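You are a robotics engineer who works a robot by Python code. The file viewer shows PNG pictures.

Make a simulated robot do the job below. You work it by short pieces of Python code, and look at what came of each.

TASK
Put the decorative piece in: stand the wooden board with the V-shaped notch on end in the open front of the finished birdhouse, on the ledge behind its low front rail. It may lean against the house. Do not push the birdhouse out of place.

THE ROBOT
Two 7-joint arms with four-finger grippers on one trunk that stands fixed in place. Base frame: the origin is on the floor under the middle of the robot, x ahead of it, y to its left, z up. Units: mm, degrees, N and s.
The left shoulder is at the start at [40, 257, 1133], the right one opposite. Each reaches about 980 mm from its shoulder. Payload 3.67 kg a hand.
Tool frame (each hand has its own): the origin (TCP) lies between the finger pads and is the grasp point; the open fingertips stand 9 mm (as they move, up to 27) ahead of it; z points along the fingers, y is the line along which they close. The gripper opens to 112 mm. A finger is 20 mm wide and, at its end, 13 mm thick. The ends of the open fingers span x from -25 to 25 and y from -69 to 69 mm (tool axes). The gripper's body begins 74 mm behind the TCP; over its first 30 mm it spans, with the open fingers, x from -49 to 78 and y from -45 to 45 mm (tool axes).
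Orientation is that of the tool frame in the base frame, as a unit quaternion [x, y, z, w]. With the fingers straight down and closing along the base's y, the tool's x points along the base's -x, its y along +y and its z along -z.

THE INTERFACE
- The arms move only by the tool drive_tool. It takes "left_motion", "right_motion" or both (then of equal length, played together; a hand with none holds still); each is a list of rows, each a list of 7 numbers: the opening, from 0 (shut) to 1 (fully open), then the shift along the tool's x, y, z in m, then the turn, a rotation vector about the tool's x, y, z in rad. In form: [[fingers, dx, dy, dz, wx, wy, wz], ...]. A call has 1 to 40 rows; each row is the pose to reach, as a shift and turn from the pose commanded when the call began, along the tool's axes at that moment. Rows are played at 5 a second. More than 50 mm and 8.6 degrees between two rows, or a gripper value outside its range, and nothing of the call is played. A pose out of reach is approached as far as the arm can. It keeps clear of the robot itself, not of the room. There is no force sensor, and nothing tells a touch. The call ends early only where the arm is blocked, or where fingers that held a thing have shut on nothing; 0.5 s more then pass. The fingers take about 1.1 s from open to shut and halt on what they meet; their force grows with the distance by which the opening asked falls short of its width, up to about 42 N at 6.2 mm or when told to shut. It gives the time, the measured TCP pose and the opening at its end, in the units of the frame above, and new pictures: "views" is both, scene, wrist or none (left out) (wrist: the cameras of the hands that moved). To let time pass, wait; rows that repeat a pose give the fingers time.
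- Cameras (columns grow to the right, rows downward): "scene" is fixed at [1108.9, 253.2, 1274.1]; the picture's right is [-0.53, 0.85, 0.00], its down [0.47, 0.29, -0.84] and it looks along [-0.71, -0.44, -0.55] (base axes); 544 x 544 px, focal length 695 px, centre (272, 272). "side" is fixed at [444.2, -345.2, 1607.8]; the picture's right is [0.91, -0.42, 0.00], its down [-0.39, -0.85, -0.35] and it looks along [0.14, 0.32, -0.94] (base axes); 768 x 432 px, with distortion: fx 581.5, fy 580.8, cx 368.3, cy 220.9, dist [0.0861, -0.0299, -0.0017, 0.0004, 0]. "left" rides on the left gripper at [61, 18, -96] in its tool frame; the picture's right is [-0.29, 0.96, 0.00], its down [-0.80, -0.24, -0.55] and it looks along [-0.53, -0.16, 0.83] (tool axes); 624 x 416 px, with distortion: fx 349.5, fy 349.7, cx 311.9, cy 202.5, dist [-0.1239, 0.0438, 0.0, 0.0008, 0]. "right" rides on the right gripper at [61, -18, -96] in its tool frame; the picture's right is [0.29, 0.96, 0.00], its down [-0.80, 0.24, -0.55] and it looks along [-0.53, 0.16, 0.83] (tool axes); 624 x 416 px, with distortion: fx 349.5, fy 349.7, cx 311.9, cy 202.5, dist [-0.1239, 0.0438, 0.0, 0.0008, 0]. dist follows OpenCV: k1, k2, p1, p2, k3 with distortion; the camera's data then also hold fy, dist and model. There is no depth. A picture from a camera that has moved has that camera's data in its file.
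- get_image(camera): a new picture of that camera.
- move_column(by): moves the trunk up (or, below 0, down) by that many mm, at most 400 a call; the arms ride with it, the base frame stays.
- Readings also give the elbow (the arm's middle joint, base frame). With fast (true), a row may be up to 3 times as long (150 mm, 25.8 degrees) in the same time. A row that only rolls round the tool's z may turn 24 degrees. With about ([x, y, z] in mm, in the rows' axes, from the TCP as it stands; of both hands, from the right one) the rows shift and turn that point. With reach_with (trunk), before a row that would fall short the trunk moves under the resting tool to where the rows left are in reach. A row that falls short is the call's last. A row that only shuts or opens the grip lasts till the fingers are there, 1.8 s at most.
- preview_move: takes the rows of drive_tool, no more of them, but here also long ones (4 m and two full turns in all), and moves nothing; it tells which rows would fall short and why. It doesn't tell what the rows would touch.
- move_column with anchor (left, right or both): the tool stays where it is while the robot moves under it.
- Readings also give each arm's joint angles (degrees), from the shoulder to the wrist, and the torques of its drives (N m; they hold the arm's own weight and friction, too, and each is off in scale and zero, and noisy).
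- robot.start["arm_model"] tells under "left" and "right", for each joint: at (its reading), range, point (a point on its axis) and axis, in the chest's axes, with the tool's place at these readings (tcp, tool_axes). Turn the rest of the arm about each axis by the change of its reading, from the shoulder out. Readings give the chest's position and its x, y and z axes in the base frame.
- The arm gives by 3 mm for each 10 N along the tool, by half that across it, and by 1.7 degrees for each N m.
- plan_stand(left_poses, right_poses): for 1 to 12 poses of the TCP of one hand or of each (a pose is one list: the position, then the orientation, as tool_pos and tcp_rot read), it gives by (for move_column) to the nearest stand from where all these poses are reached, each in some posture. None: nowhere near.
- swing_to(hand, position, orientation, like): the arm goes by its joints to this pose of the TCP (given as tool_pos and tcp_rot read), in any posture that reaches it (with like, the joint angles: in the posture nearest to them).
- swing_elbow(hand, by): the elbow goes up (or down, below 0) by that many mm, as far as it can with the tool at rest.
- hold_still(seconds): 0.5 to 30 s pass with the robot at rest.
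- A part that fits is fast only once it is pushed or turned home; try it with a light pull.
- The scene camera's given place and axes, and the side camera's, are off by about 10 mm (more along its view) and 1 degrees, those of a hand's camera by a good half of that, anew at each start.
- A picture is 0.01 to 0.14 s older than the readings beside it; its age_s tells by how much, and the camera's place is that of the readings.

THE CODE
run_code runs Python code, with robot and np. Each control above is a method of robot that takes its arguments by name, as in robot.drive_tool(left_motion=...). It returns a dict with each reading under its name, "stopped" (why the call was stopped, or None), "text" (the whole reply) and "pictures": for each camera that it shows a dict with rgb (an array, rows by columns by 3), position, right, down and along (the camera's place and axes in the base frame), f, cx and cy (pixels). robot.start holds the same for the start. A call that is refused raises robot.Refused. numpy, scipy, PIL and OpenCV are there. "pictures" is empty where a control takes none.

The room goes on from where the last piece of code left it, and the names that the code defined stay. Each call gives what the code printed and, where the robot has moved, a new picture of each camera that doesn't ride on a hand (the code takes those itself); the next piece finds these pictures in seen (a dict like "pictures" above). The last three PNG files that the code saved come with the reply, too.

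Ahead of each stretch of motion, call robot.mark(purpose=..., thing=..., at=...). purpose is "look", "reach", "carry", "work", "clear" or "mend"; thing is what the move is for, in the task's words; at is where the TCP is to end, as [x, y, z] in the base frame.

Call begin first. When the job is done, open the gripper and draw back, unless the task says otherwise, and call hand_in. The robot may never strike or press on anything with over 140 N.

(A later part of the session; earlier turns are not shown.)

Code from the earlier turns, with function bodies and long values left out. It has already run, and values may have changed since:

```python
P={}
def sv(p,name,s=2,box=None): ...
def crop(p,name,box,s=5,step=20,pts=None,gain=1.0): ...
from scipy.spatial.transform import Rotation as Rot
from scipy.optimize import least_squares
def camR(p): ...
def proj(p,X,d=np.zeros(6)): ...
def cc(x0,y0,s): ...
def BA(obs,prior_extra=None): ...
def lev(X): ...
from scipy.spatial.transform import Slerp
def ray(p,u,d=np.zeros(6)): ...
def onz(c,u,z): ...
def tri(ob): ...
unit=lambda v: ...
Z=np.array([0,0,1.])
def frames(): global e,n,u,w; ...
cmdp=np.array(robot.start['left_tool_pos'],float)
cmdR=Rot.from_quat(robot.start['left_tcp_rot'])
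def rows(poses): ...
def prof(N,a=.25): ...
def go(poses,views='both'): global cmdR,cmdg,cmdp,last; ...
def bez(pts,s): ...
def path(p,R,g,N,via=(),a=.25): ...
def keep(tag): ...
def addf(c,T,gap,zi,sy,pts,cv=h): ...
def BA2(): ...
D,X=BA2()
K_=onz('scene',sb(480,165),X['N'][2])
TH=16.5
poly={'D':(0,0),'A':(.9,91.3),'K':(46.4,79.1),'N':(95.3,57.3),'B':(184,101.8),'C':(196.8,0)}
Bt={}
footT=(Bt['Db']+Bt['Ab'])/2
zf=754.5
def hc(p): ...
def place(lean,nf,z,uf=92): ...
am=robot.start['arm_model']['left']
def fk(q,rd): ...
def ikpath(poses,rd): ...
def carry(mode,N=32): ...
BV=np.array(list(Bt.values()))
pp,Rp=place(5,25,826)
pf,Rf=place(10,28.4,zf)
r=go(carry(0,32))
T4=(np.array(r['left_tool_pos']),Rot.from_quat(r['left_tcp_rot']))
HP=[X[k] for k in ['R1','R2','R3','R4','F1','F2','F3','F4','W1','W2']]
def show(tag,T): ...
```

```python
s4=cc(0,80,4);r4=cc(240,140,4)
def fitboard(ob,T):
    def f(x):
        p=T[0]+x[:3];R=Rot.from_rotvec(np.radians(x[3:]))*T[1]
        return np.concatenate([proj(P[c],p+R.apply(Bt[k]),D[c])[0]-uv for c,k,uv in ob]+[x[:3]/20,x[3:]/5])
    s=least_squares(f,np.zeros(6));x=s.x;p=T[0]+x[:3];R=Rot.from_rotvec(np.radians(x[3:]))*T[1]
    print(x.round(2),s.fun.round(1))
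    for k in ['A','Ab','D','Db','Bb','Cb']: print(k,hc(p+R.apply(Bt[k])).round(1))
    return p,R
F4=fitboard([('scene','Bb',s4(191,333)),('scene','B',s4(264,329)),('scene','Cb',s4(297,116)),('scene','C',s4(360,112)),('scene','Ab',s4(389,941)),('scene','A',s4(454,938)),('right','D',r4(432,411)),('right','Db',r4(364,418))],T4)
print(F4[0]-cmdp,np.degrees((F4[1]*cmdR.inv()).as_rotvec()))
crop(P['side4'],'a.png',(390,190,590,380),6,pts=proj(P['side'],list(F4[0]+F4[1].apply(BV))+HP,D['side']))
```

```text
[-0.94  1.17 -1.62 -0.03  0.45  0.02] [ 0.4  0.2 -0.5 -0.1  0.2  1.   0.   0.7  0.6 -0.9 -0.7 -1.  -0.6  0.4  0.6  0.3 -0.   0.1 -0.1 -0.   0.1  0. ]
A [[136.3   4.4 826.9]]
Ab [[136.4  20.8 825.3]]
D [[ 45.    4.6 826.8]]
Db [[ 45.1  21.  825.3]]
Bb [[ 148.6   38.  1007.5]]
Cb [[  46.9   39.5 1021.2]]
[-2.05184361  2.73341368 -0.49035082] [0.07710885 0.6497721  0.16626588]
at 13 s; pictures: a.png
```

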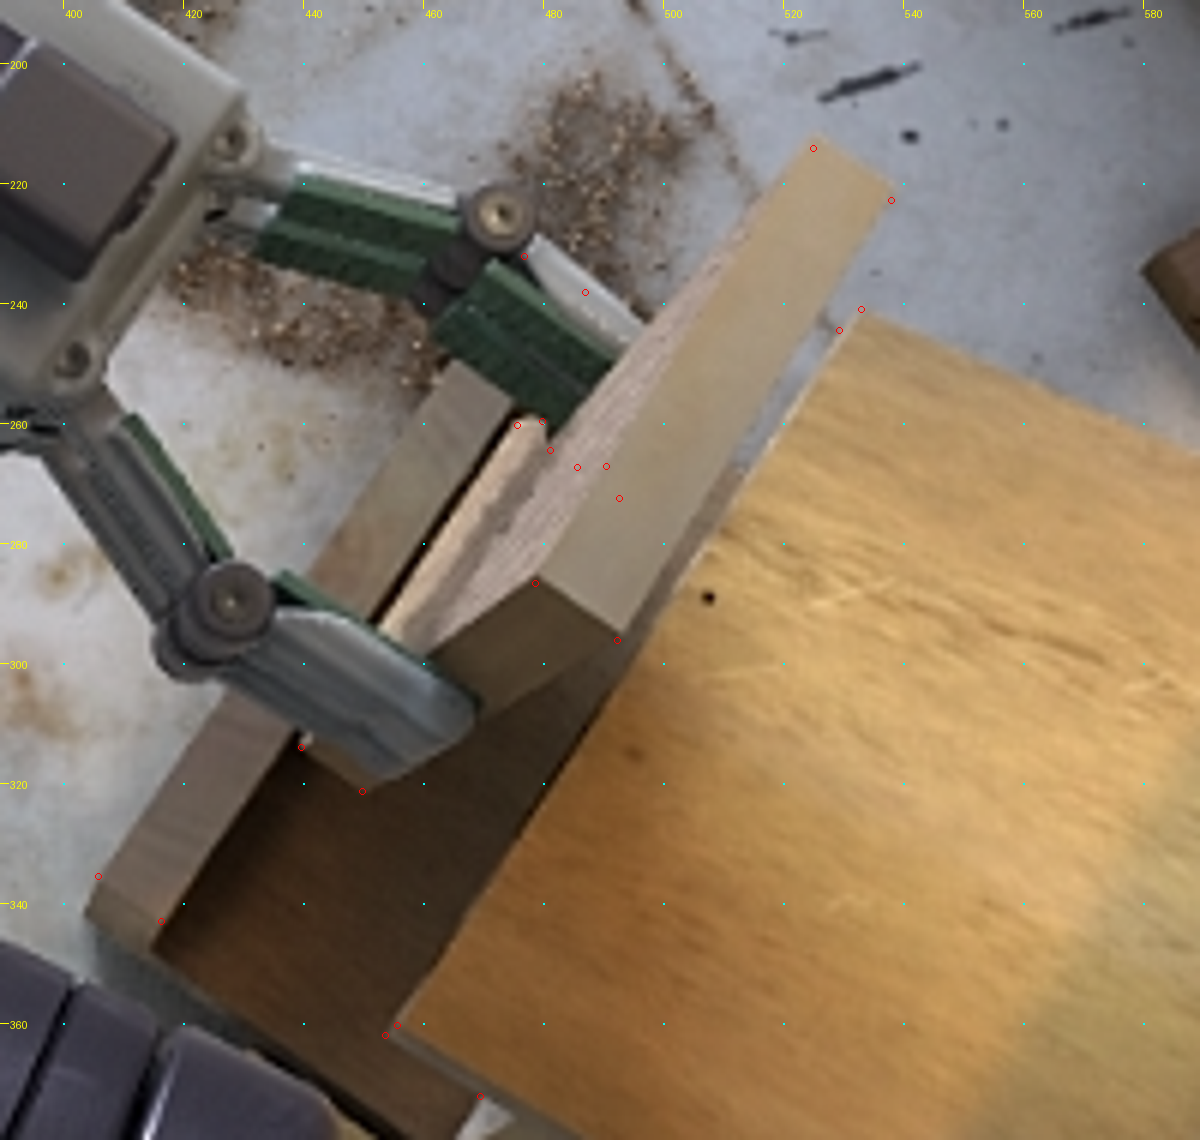

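```python
dp=F4[0]-cmdp;dR=Rot.from_rotvec((F4[1]*cmdR.inv()).as_rotvec()*.6)
ps=[]
for s in prof(12,.4):
    p,R=place(5+4.5*s,25+3.5*min(1,2.5*s),826+(754.7-826)*s)
    k=min(1,2.5*s)
    ps.append((.5,p-dp*k,Rot.from_rotvec(-dR.as_rotvec()*k)*R))
print(robot.preview_move(left_motion=rows(ps))['text'])
robot.mark(purpose='carry',thing='wooden board with the V-shaped notch',at=[float(v) for v in ps[-1][1]])
r=go(ps)
keep('5');T5=(np.array(r['left_tool_pos']),Rot.from_quat(r['left_tcp_rot']))
def show(tag,T):
    pts=list(T[0]+T[1].apply(BV))+HP
    crop(P['side'+tag],'a.png',(390,190,590,380),6,pts=proj(P['side'],pts,D['side']))
    crop(P['scene'+tag],'b.png',(0,140,260,420),4,pts=proj(P['scene'],pts,D['scene']))
    crop(P['right'+tag],'c.png',(240,140,500,416),4,pts=proj(P['right'],pts,D['right']),gain=1.3)
show('5',place(9.5,28.5,754.5))
```

```text
every row is in reach
t: 15.8
left_tool_pos: [638.0, -250.6, 854.4]
left_tcp_rot: [0.387, 0.658, -0.326, 0.558]
left_finger_gap: 70.0
left_joint angles: [65.7, 11.2, -92.4, 77.3, -38.7, -8.5, 107.9]
left_joint torques: [23.45, -2.99, 14.36, 3.8, -0.54, -0.22, -0.01]
left_elbow: [358.7, 290.8, 987.6]
right_tool_pos: [455.5, -333.6, 1004.0]
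right_tcp_rot: [-0.001, 1.0, 0.001, -0.001]
right_finger_gap: 112.2
right_joint angles: [-18.8, 118.7, 23.9, 121.0, 114.7, -78.5, 39.2]
right_joint torques: [13.9, 12.39, 12.35, -4.03, 0.03, -0.09, -0.06]
right_elbow: [126.6, -558.1, 1295.4]
left joints allow a turn about the tool's z of: [350.0, -210.0]
trunk travel left (down, up): [-253.0, 261.0]
chest position: [4.2, -1.6, 1131.3]
chest axes: [[1.0, 0.0, -0.0045], [0.0, 1.0, 0.002], [0.0045, -0.002, 1.0]]
err [0.1 1.4 2.7] [0.13 0.25 0.06]
at 16 s; pictures: scene, side, a.png, b.png, c.png
```

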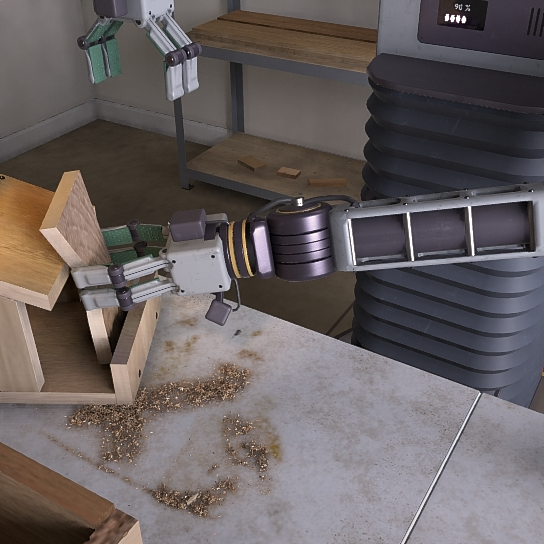

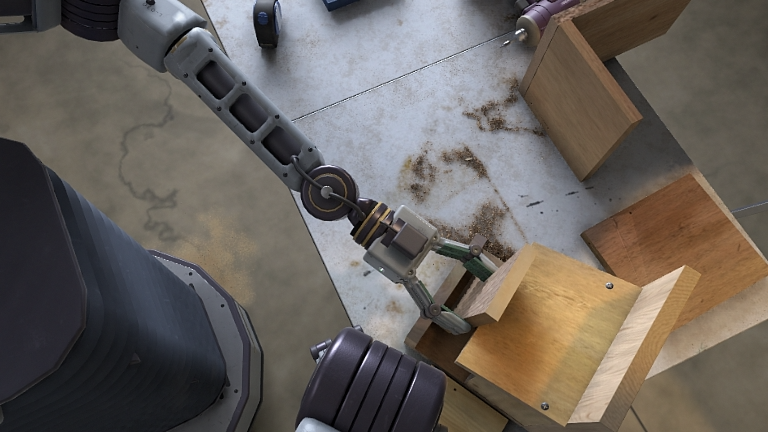

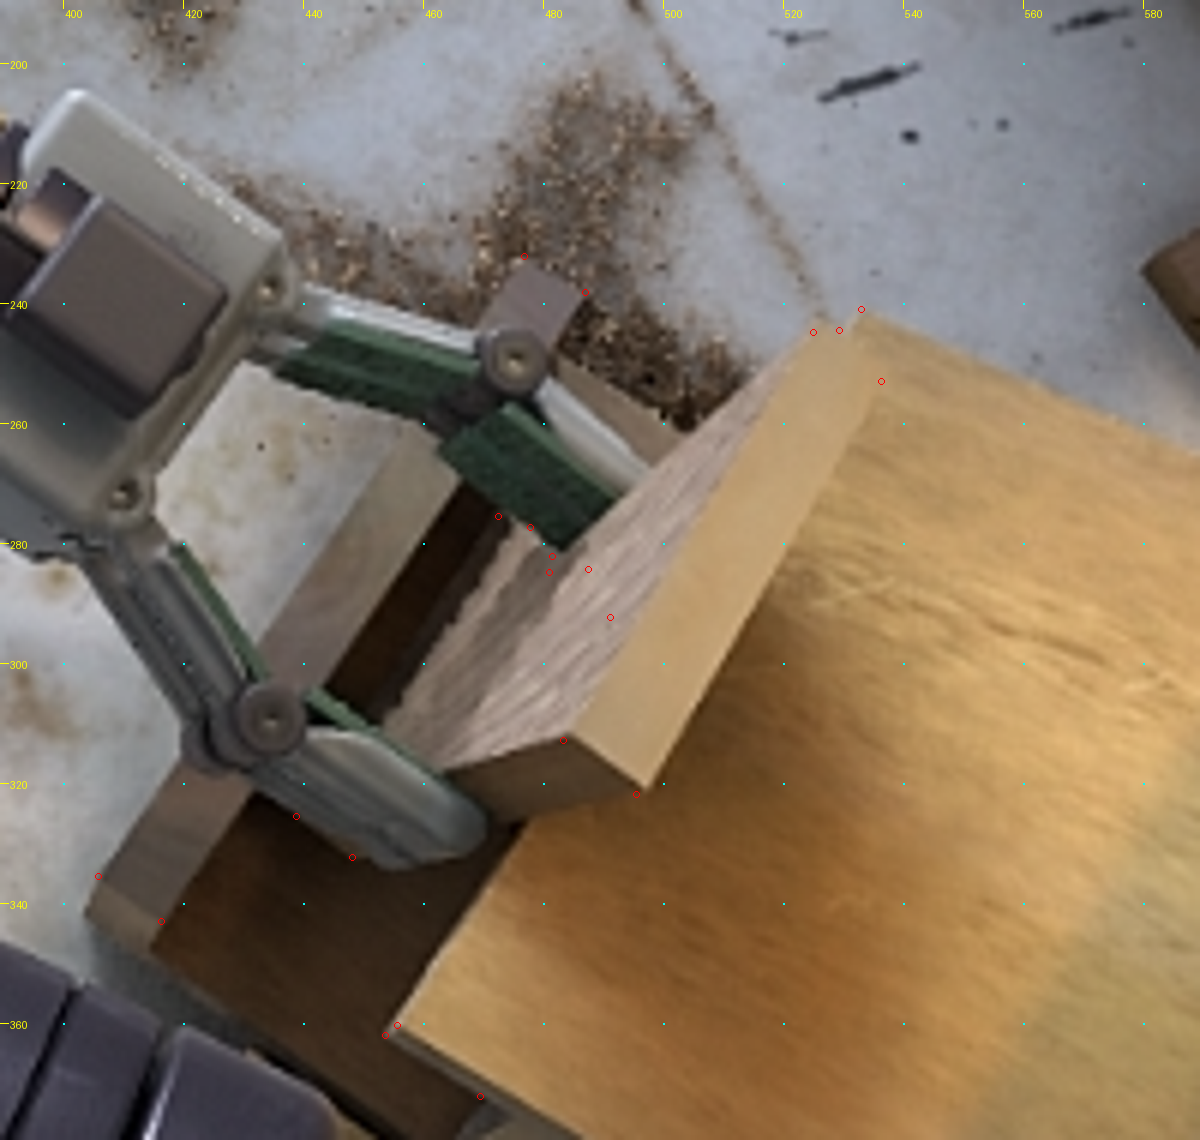

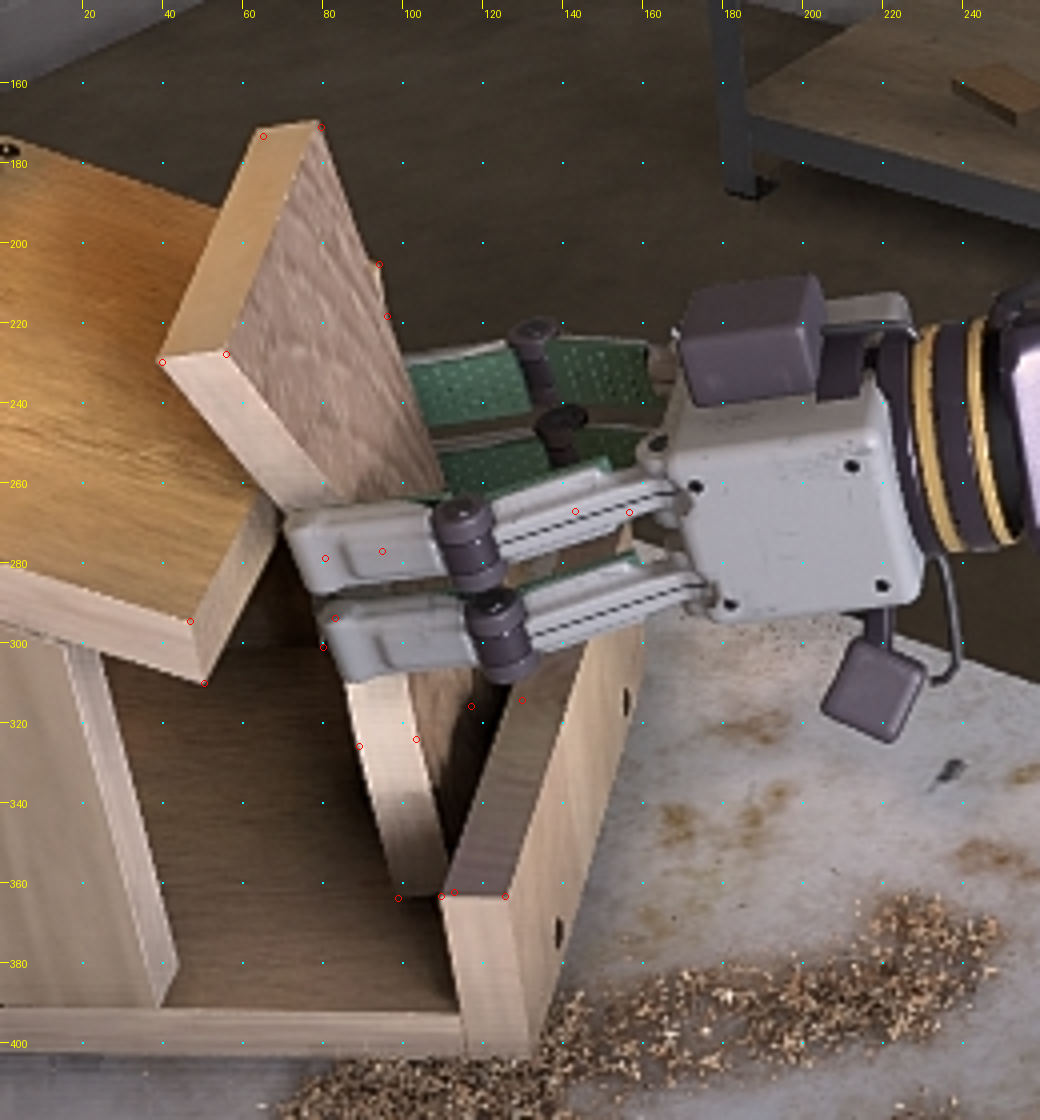

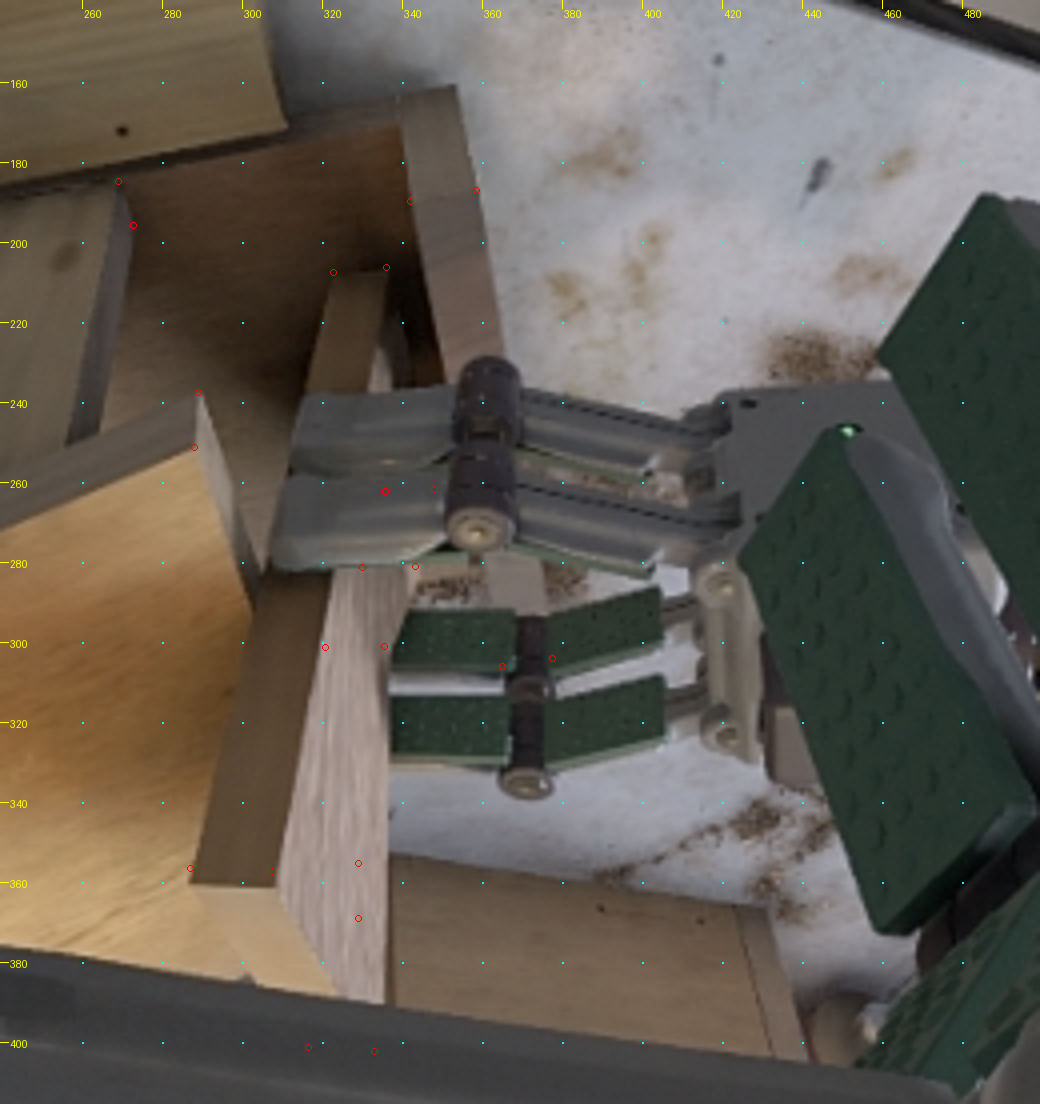

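```python
s5=cc(0,140,4);d5=cc(390,190,6)
F5=fitboard([('scene','Bb',s5(159,360)),('scene','B',s5(225,350)),('scene','Cb',s5(257,129)),('scene','C',s5(319,120)),('scene','Ab',s5(399,898)),('right','D',r4(386,270)),('right','Db',r4(332,275)),('right','Cb',r4(188,884)),('right','C',r4(274,887)),('side','C',d5(570,733)),('side','Cb',d5(645,790)),('side','B',d5(820,319))],T5)
for k,kk in (('Db','Cb'),('Ab','Bb')):
    a,b=hc(F5[0]+F5[1].apply([Bt[k],Bt[kk]]));print('n at roof',a[1]+(b[1]-a[1])*(882.4-a[2])/(b[2]-a[2]))
```

```text
[-1.71  1.41 -1.19 -0.27  0.54  0.35] [ 0.3 -0.1 -0.2  0.2  0.6  0.4 -0.5  0.5 -0.1 -1.1  0.   0.5  0.1  0.4  0.5 -0.  -0.5  0.   0.3  0.1 -0.1 -0.5 -0.4  0.8 -0.1  0.1 -0.1 -0.1  0.1  0.1]
A [[137.4  12.1 759.4]]
Ab [[137.4  28.4 756.7]]
D [[ 46.1  12.4 759.2]]
Db [[ 46.1  28.7 756.5]]
Bb [[149.5  58.6 937.1]]
Cb [[ 47.8  61.3 950.6]]
n at roof 49.84788399537858
n at roof 49.44144660286236
at 16 s; pictures: none, as the robot has not moved
```

```python
tg=cmdp-2.6*Z+0.4*n
robot.mark(purpose='carry',thing='wooden board with the V-shaped notch',at=[float(v) for v in tg])
r=go([(.5,(cmdp+tg)/2,cmdR),(.5,tg,cmdR)],views='none')
back=cmdp-130*n+70*Z
robot.mark(purpose='clear',thing='wooden board with the V-shaped notch',at=[float(v) for v in back])
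r=go([(.88,cmdp,cmdR)])
keep('6');show('6',place(10,28.5,754.5))
```

```text
t: 16.2
left_tool_pos: [637.9, -250.1, 854.2]
left_tcp_rot: [0.386, 0.656, -0.329, 0.56]
left_finger_gap: 70.0
left_joint angles: [64.9, 11.3, -91.5, 77.2, -39.4, -8.1, 107.7]
left_joint torques: [21.37, -2.35, 11.62, 2.45, -0.4, 0.19, -0.15]
left_elbow: [358.7, 293.5, 981.6]
right_tool_pos: [455.0, -333.2, 1004.3]
right_tcp_rot: [-0.001, 1.0, 0.001, -0.001]
right_finger_gap: 112.2
right_joint angles: [-18.7, 118.7, 23.9, 121.0, 114.7, -78.5, 39.2]
right_joint torques: [14.23, 12.11, 12.4, -4.28, -0.01, -0.07, -0.1]
right_elbow: [126.6, -558.1, 1295.4]
left joints allow a turn about the tool's z of: [350.0, -210.0]
trunk travel left (down, up): [-253.0, 261.0]
chest position: [3.8, -1.3, 1131.4]
chest axes: [[1.0, 0.0, -0.004], [0.0, 1.0, 0.0017], [0.004, -0.0017, 1.0]]
err [-0.2  2.3  5.1] [-0.33  0.14 -0.07]
t: 17.0
left_tool_pos: [639.1, -249.6, 850.4]
left_tcp_rot: [0.388, 0.656, -0.325, 0.561]
left_finger_gap: 98.4
left_joint angles: [64.4, 11.2, -91.2, 77.0, -40.0, -8.0, 107.3]
left_joint torques: [24.65, -3.35, 14.12, 3.72, -0.36, -0.46, -0.01]
left_elbow: [356.4, 293.5, 983.1]
right_tool_pos: [455.2, -333.4, 1004.2]
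right_tcp_rot: [-0.001, 1.0, 0.001, -0.001]
right_finger_gap: 112.2
right_joint angles: [-18.7, 118.7, 23.9, 121.0, 114.7, -78.5, 39.2]
right_joint torques: [14.67, 11.77, 12.42, -3.93, -0.03, -0.12, -0.06]
right_elbow: [126.6, -558.1, 1295.4]
left joints allow a turn about the tool's z of: [350.0, -210.0]
trunk travel left (down, up): [-253.0, 261.0]
chest position: [4.0, -1.5, 1131.3]
chest axes: [[1.0, 0.0, -0.0043], [0.0, 1.0, 0.0018], [0.0043, -0.0018, 1.0]]
err [1.  2.8 1.3] [ 0.06 -0.19  0.08]
at 17 s; pictures: scene, side, a.png, b.png, c.png
```

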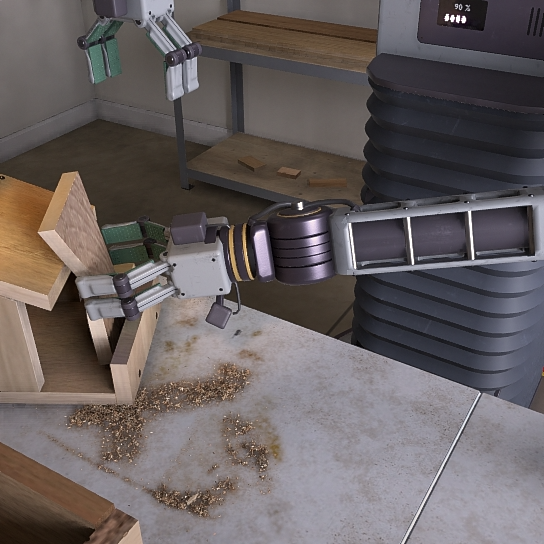

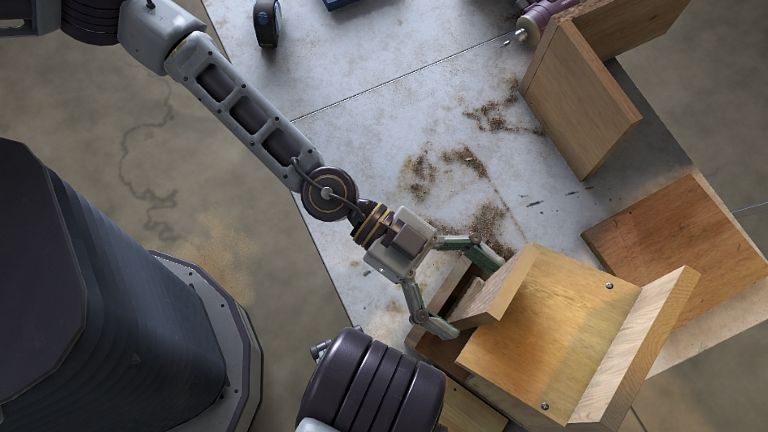

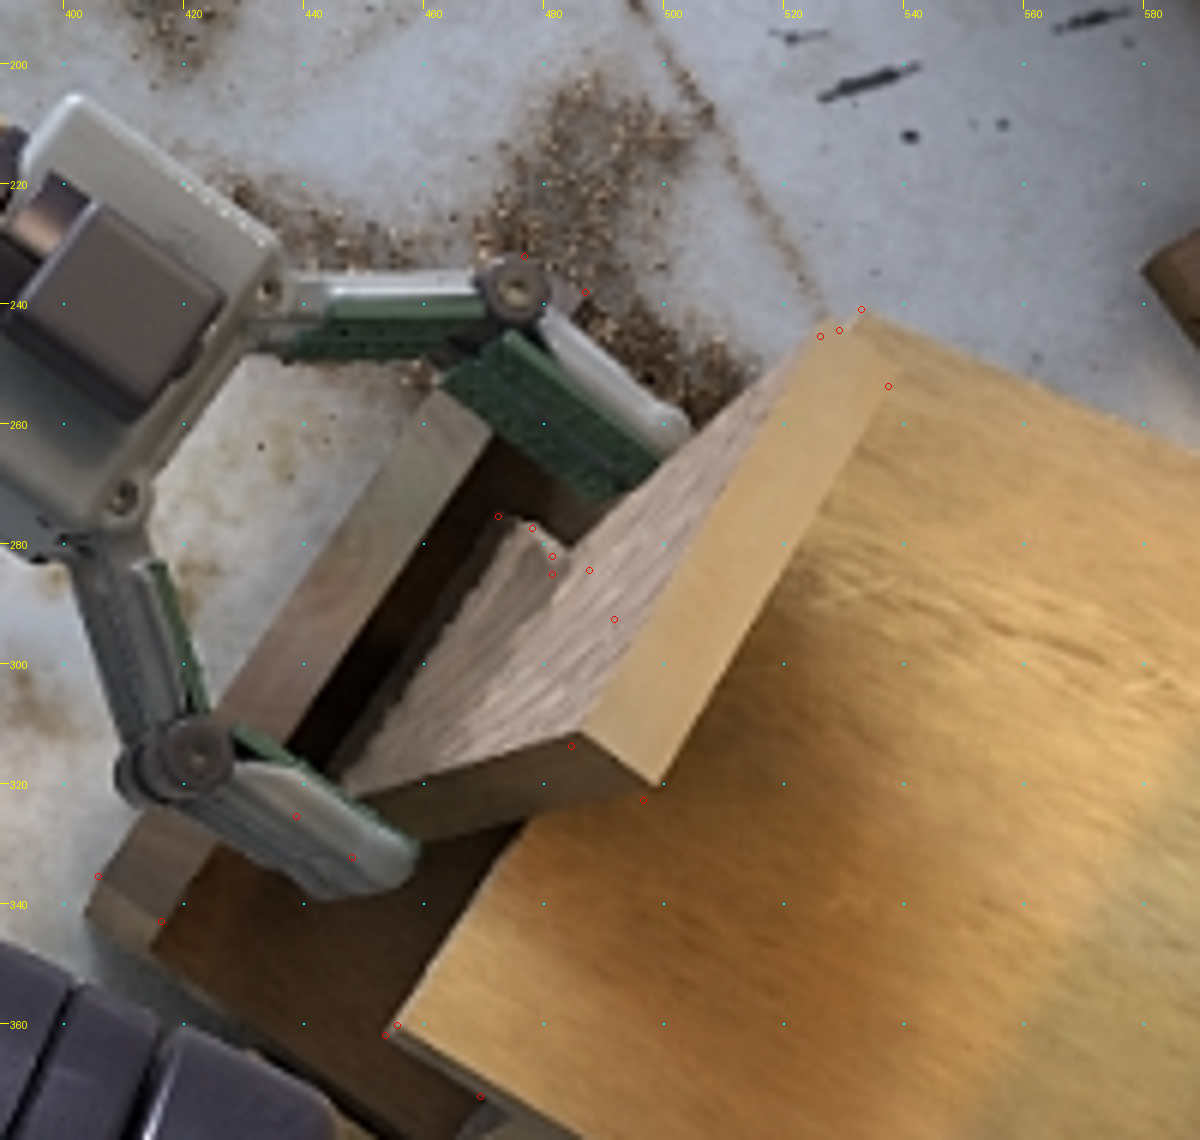

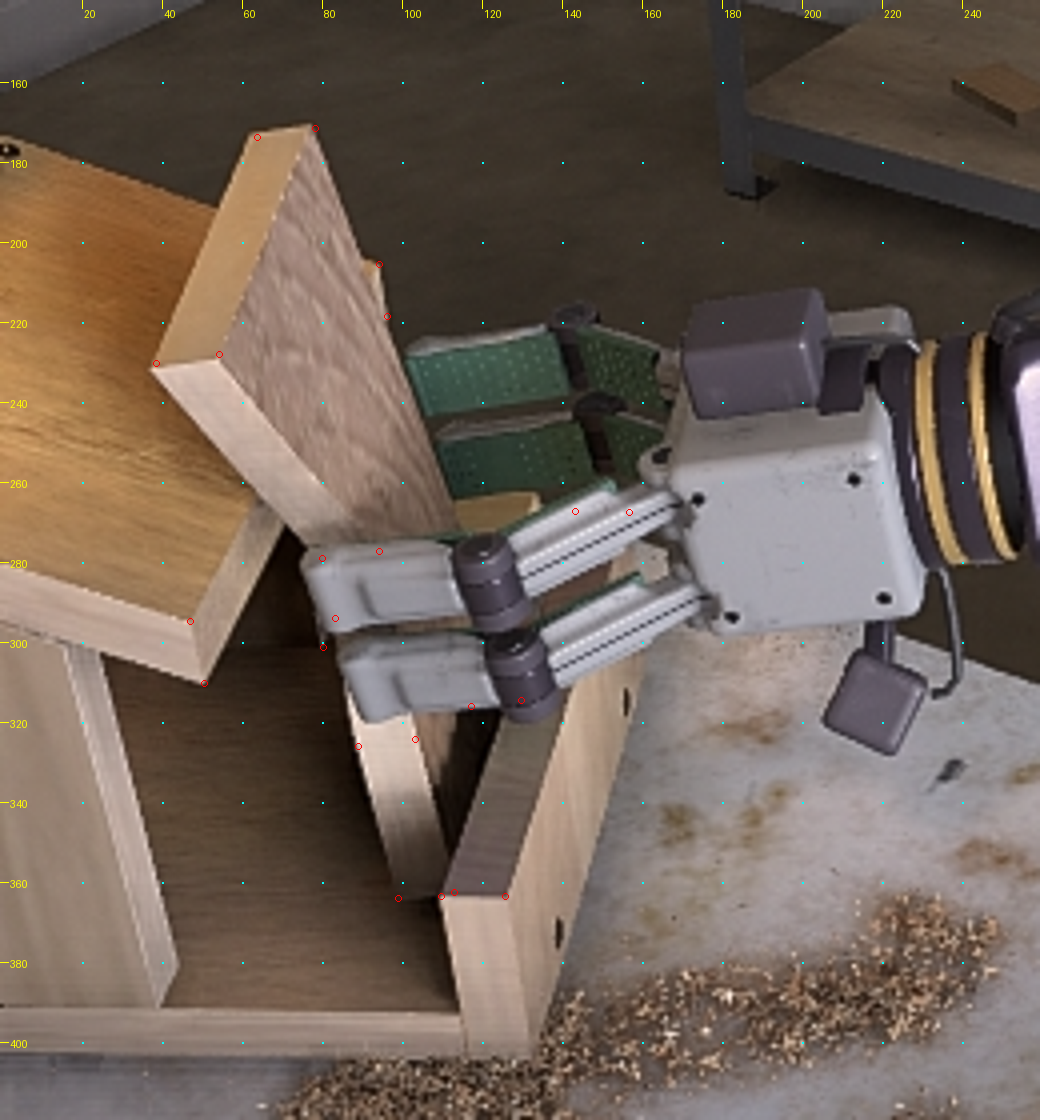

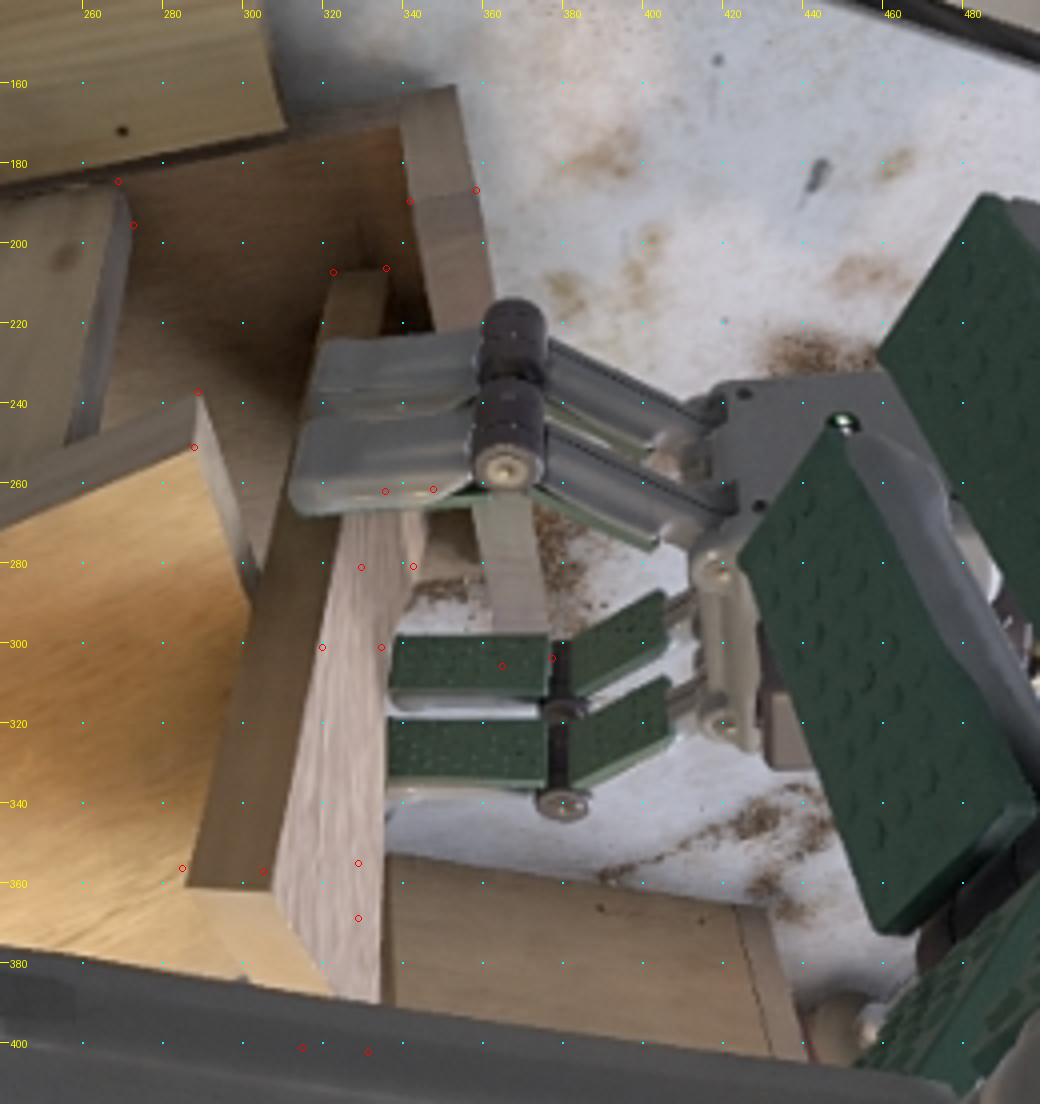

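```python
tz=cmdR.apply([0,0,1])
Rback=Rot.from_rotvec(np.cross(n,-Z)*np.radians(10))*cmdR
ps=path(back,Rback,1.0,9,via=[cmdp-75*tz],a=.35)
pv=robot.preview_move(left_motion=rows(ps));print(pv['text'],Rback.apply([0,0,1]))
if pv['every row is in reach']:
    robot.mark(purpose='clear',thing='wooden board with the V-shaped notch',at=[float(v) for v in back])
    r=go([(min(g,1.0),p,R) for g,p,R in ps])
    keep('7');show('7',place(10,28.5,754.5))
```

```text
every row is in reach [ 0.46057304 -0.82399472 -0.33000784]
at 17 s; pictures: scene, side
```

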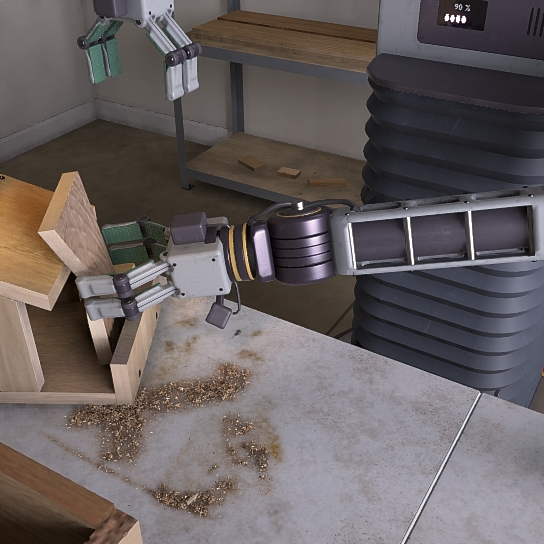

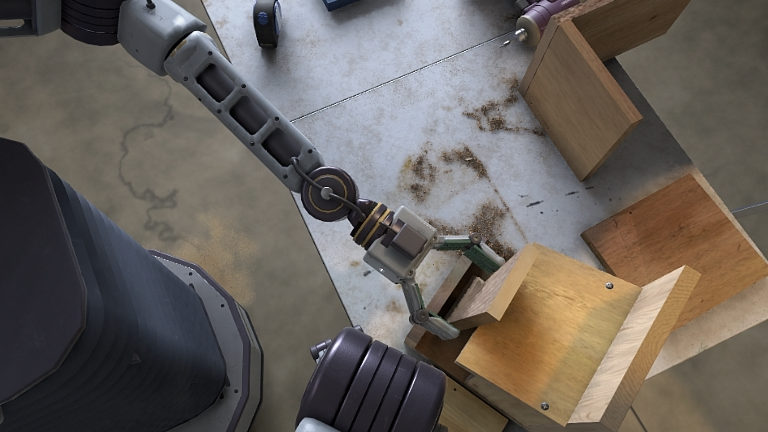

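```python
robot.mark(purpose='clear',thing='wooden board with the V-shaped notch',at=[float(v) for v in back])
r=go([(min(g,1.0),p,R) for g,p,R in ps])
keep('7');show('7',place(10,28.5,754.5))
```

```text
t: 19.3
left_tool_pos: [573.3, -136.7, 920.4]
left_tcp_rot: [0.412, 0.702, -0.292, 0.502]
left_finger_gap: 112.1
left_joint angles: [95.9, 28.9, -115.3, 108.2, -12.6, -17.4, 106.5]
left_joint torques: [22.99, 0.66, 15.48, -1.69, -0.62, -0.28, -0.03]
left_elbow: [361.0, 400.3, 1148.4]
right_tool_pos: [455.5, -333.4, 1004.0]
right_tcp_rot: [-0.001, 1.0, 0.001, -0.001]
right_finger_gap: 112.2
right_joint angles: [-18.8, 118.6, 23.8, 121.0, 114.7, -78.5, 39.1]
right_joint torques: [14.87, 11.92, 12.52, -3.64, 0.01, -0.19, -0.05]
right_elbow: [126.6, -558.1, 1295.4]
left joints allow a turn about the tool's z of: [340.0, -200.0]
trunk travel left (down, up): [-253.0, 261.0]
chest position: [6.3, -1.4, 1131.0]
chest axes: [[1.0, 0.0, -0.0043], [0.0, 1.0, 0.0013], [0.0043, -0.0013, 1.0]]
err [-1.2  2.3  1.3] [-0.29 -0.06  0.23]
at 19 s; pictures: scene, side, a.png, b.png, c.png
```

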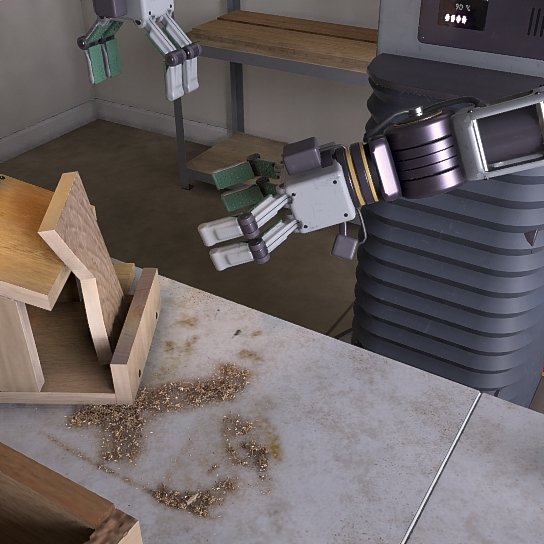

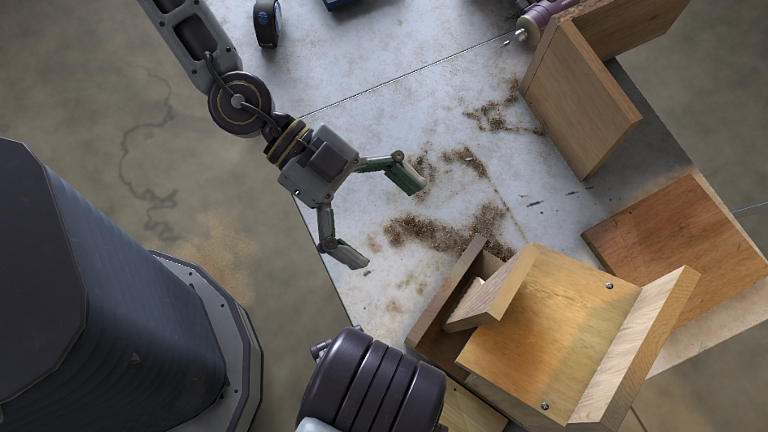

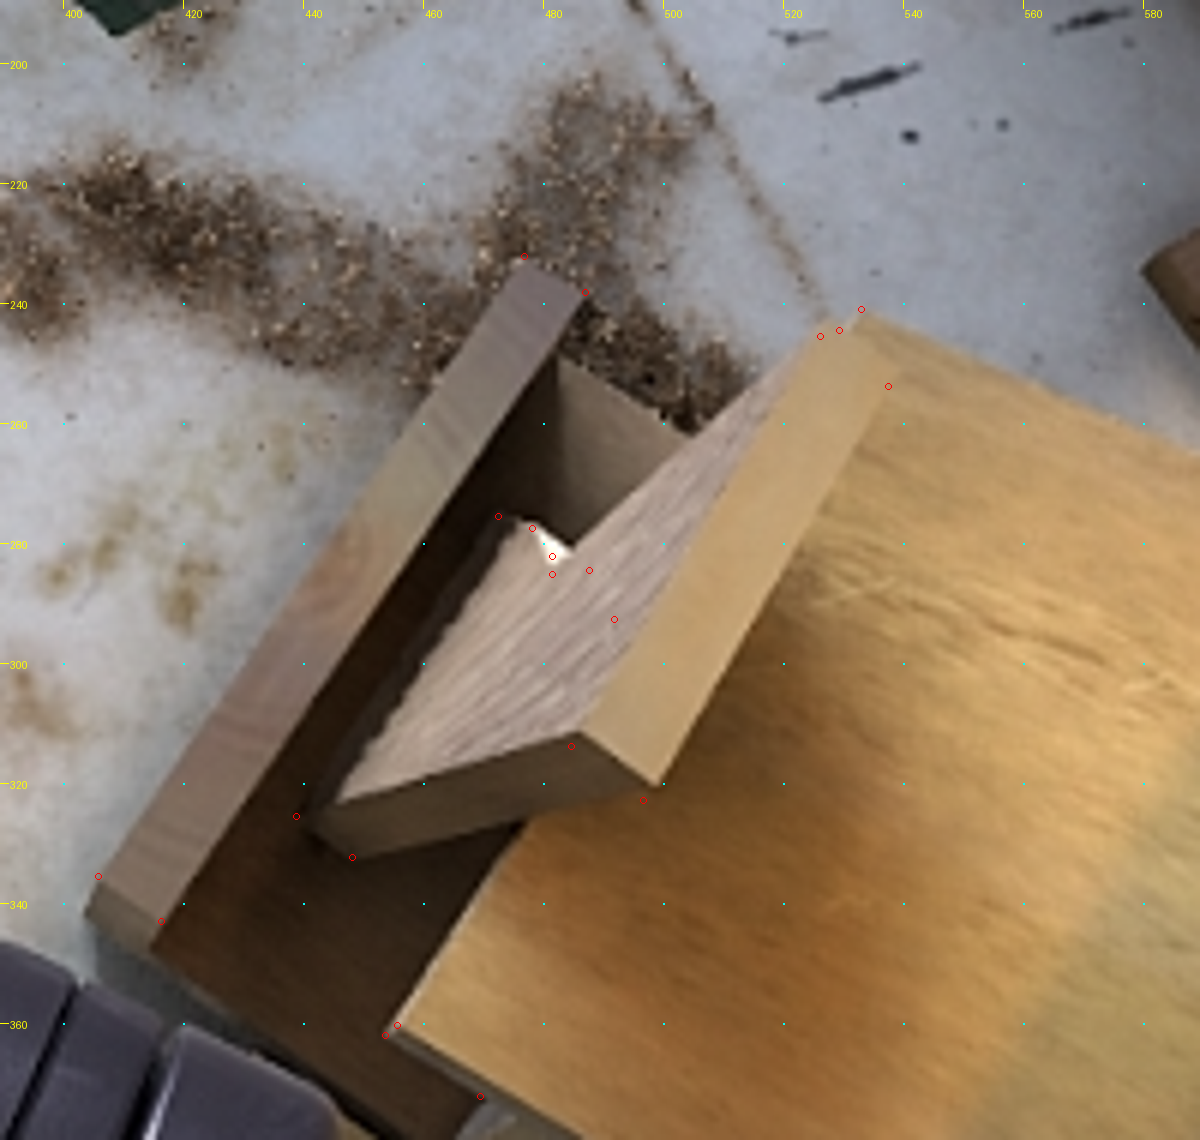

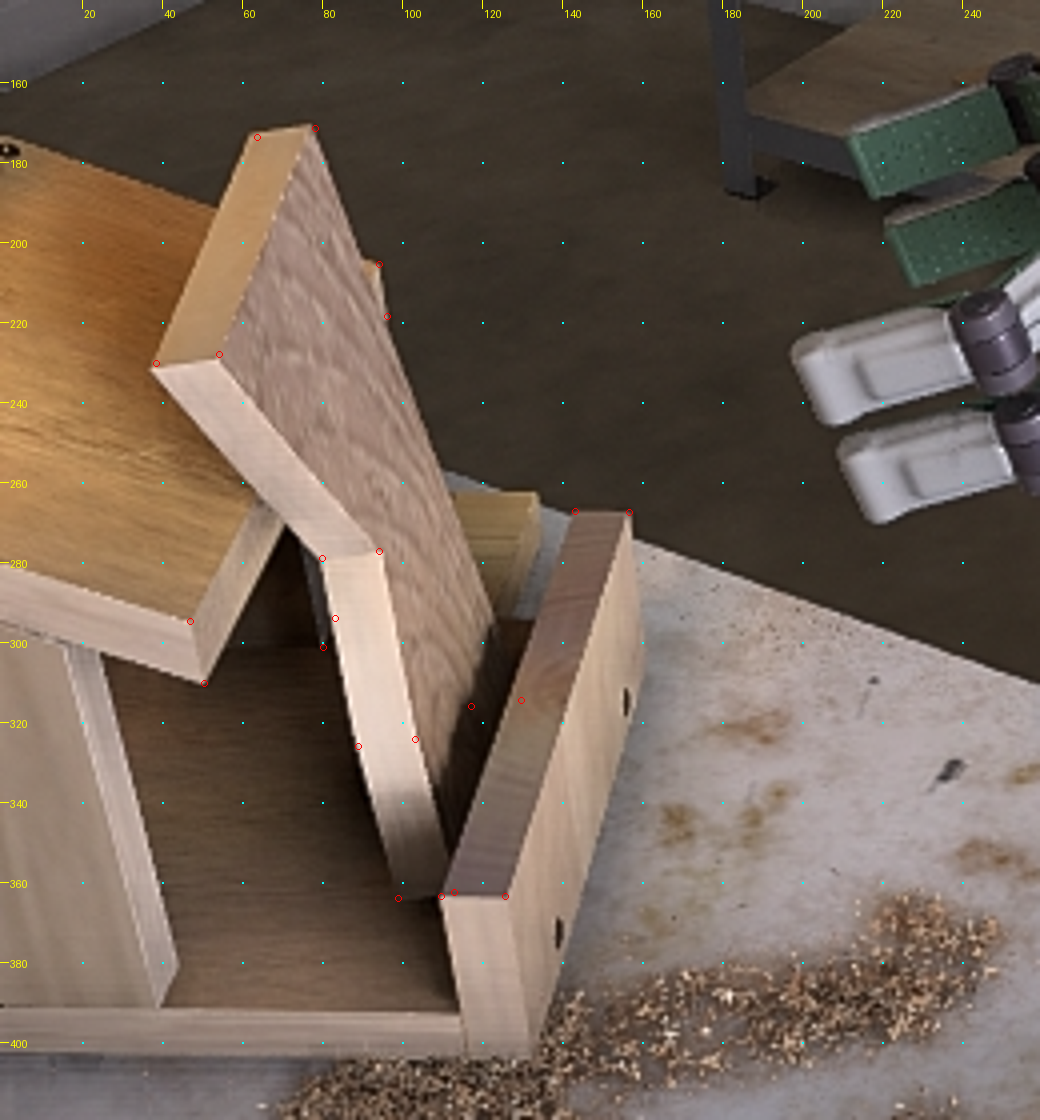

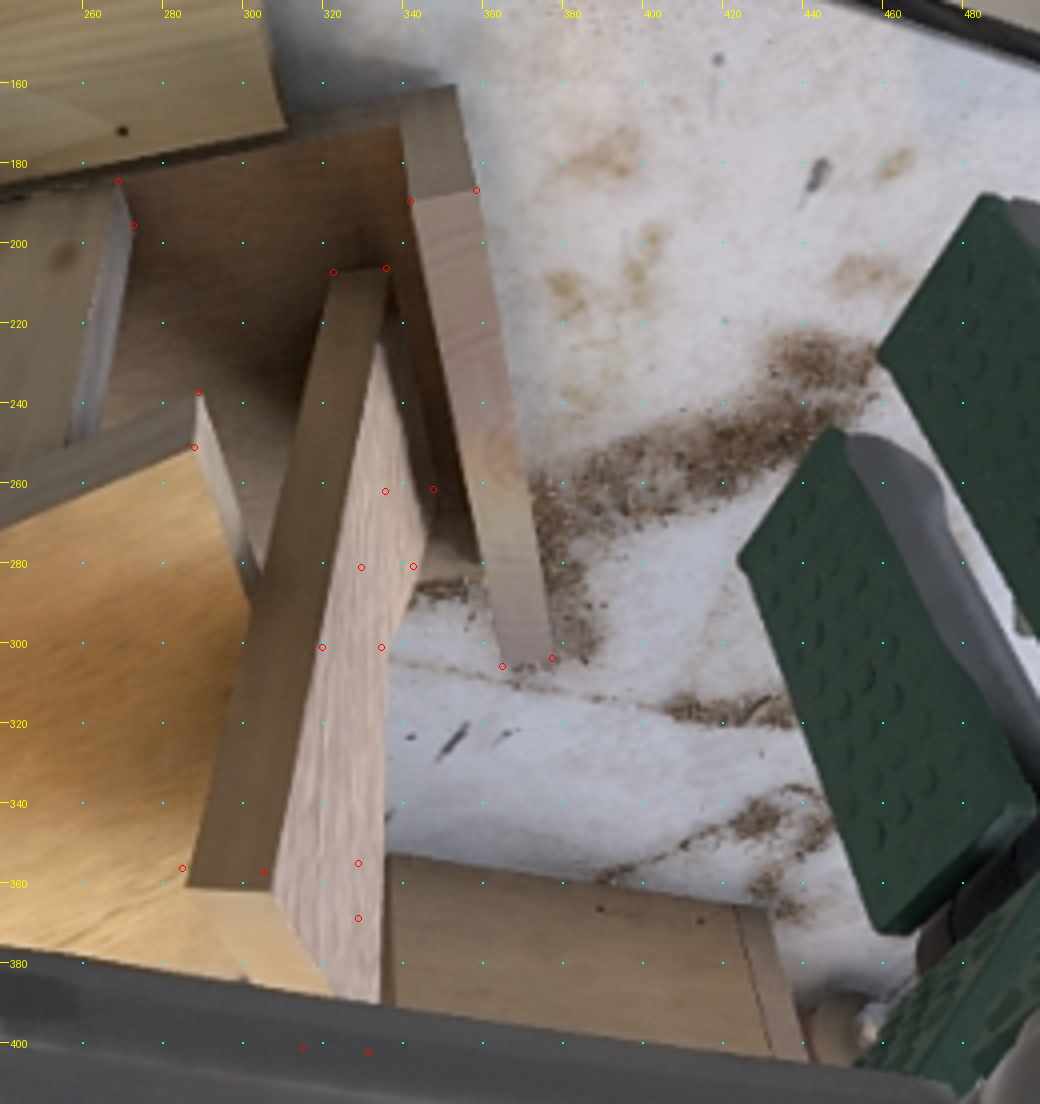

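Request:
hand_in()

```text
Handed in.
```

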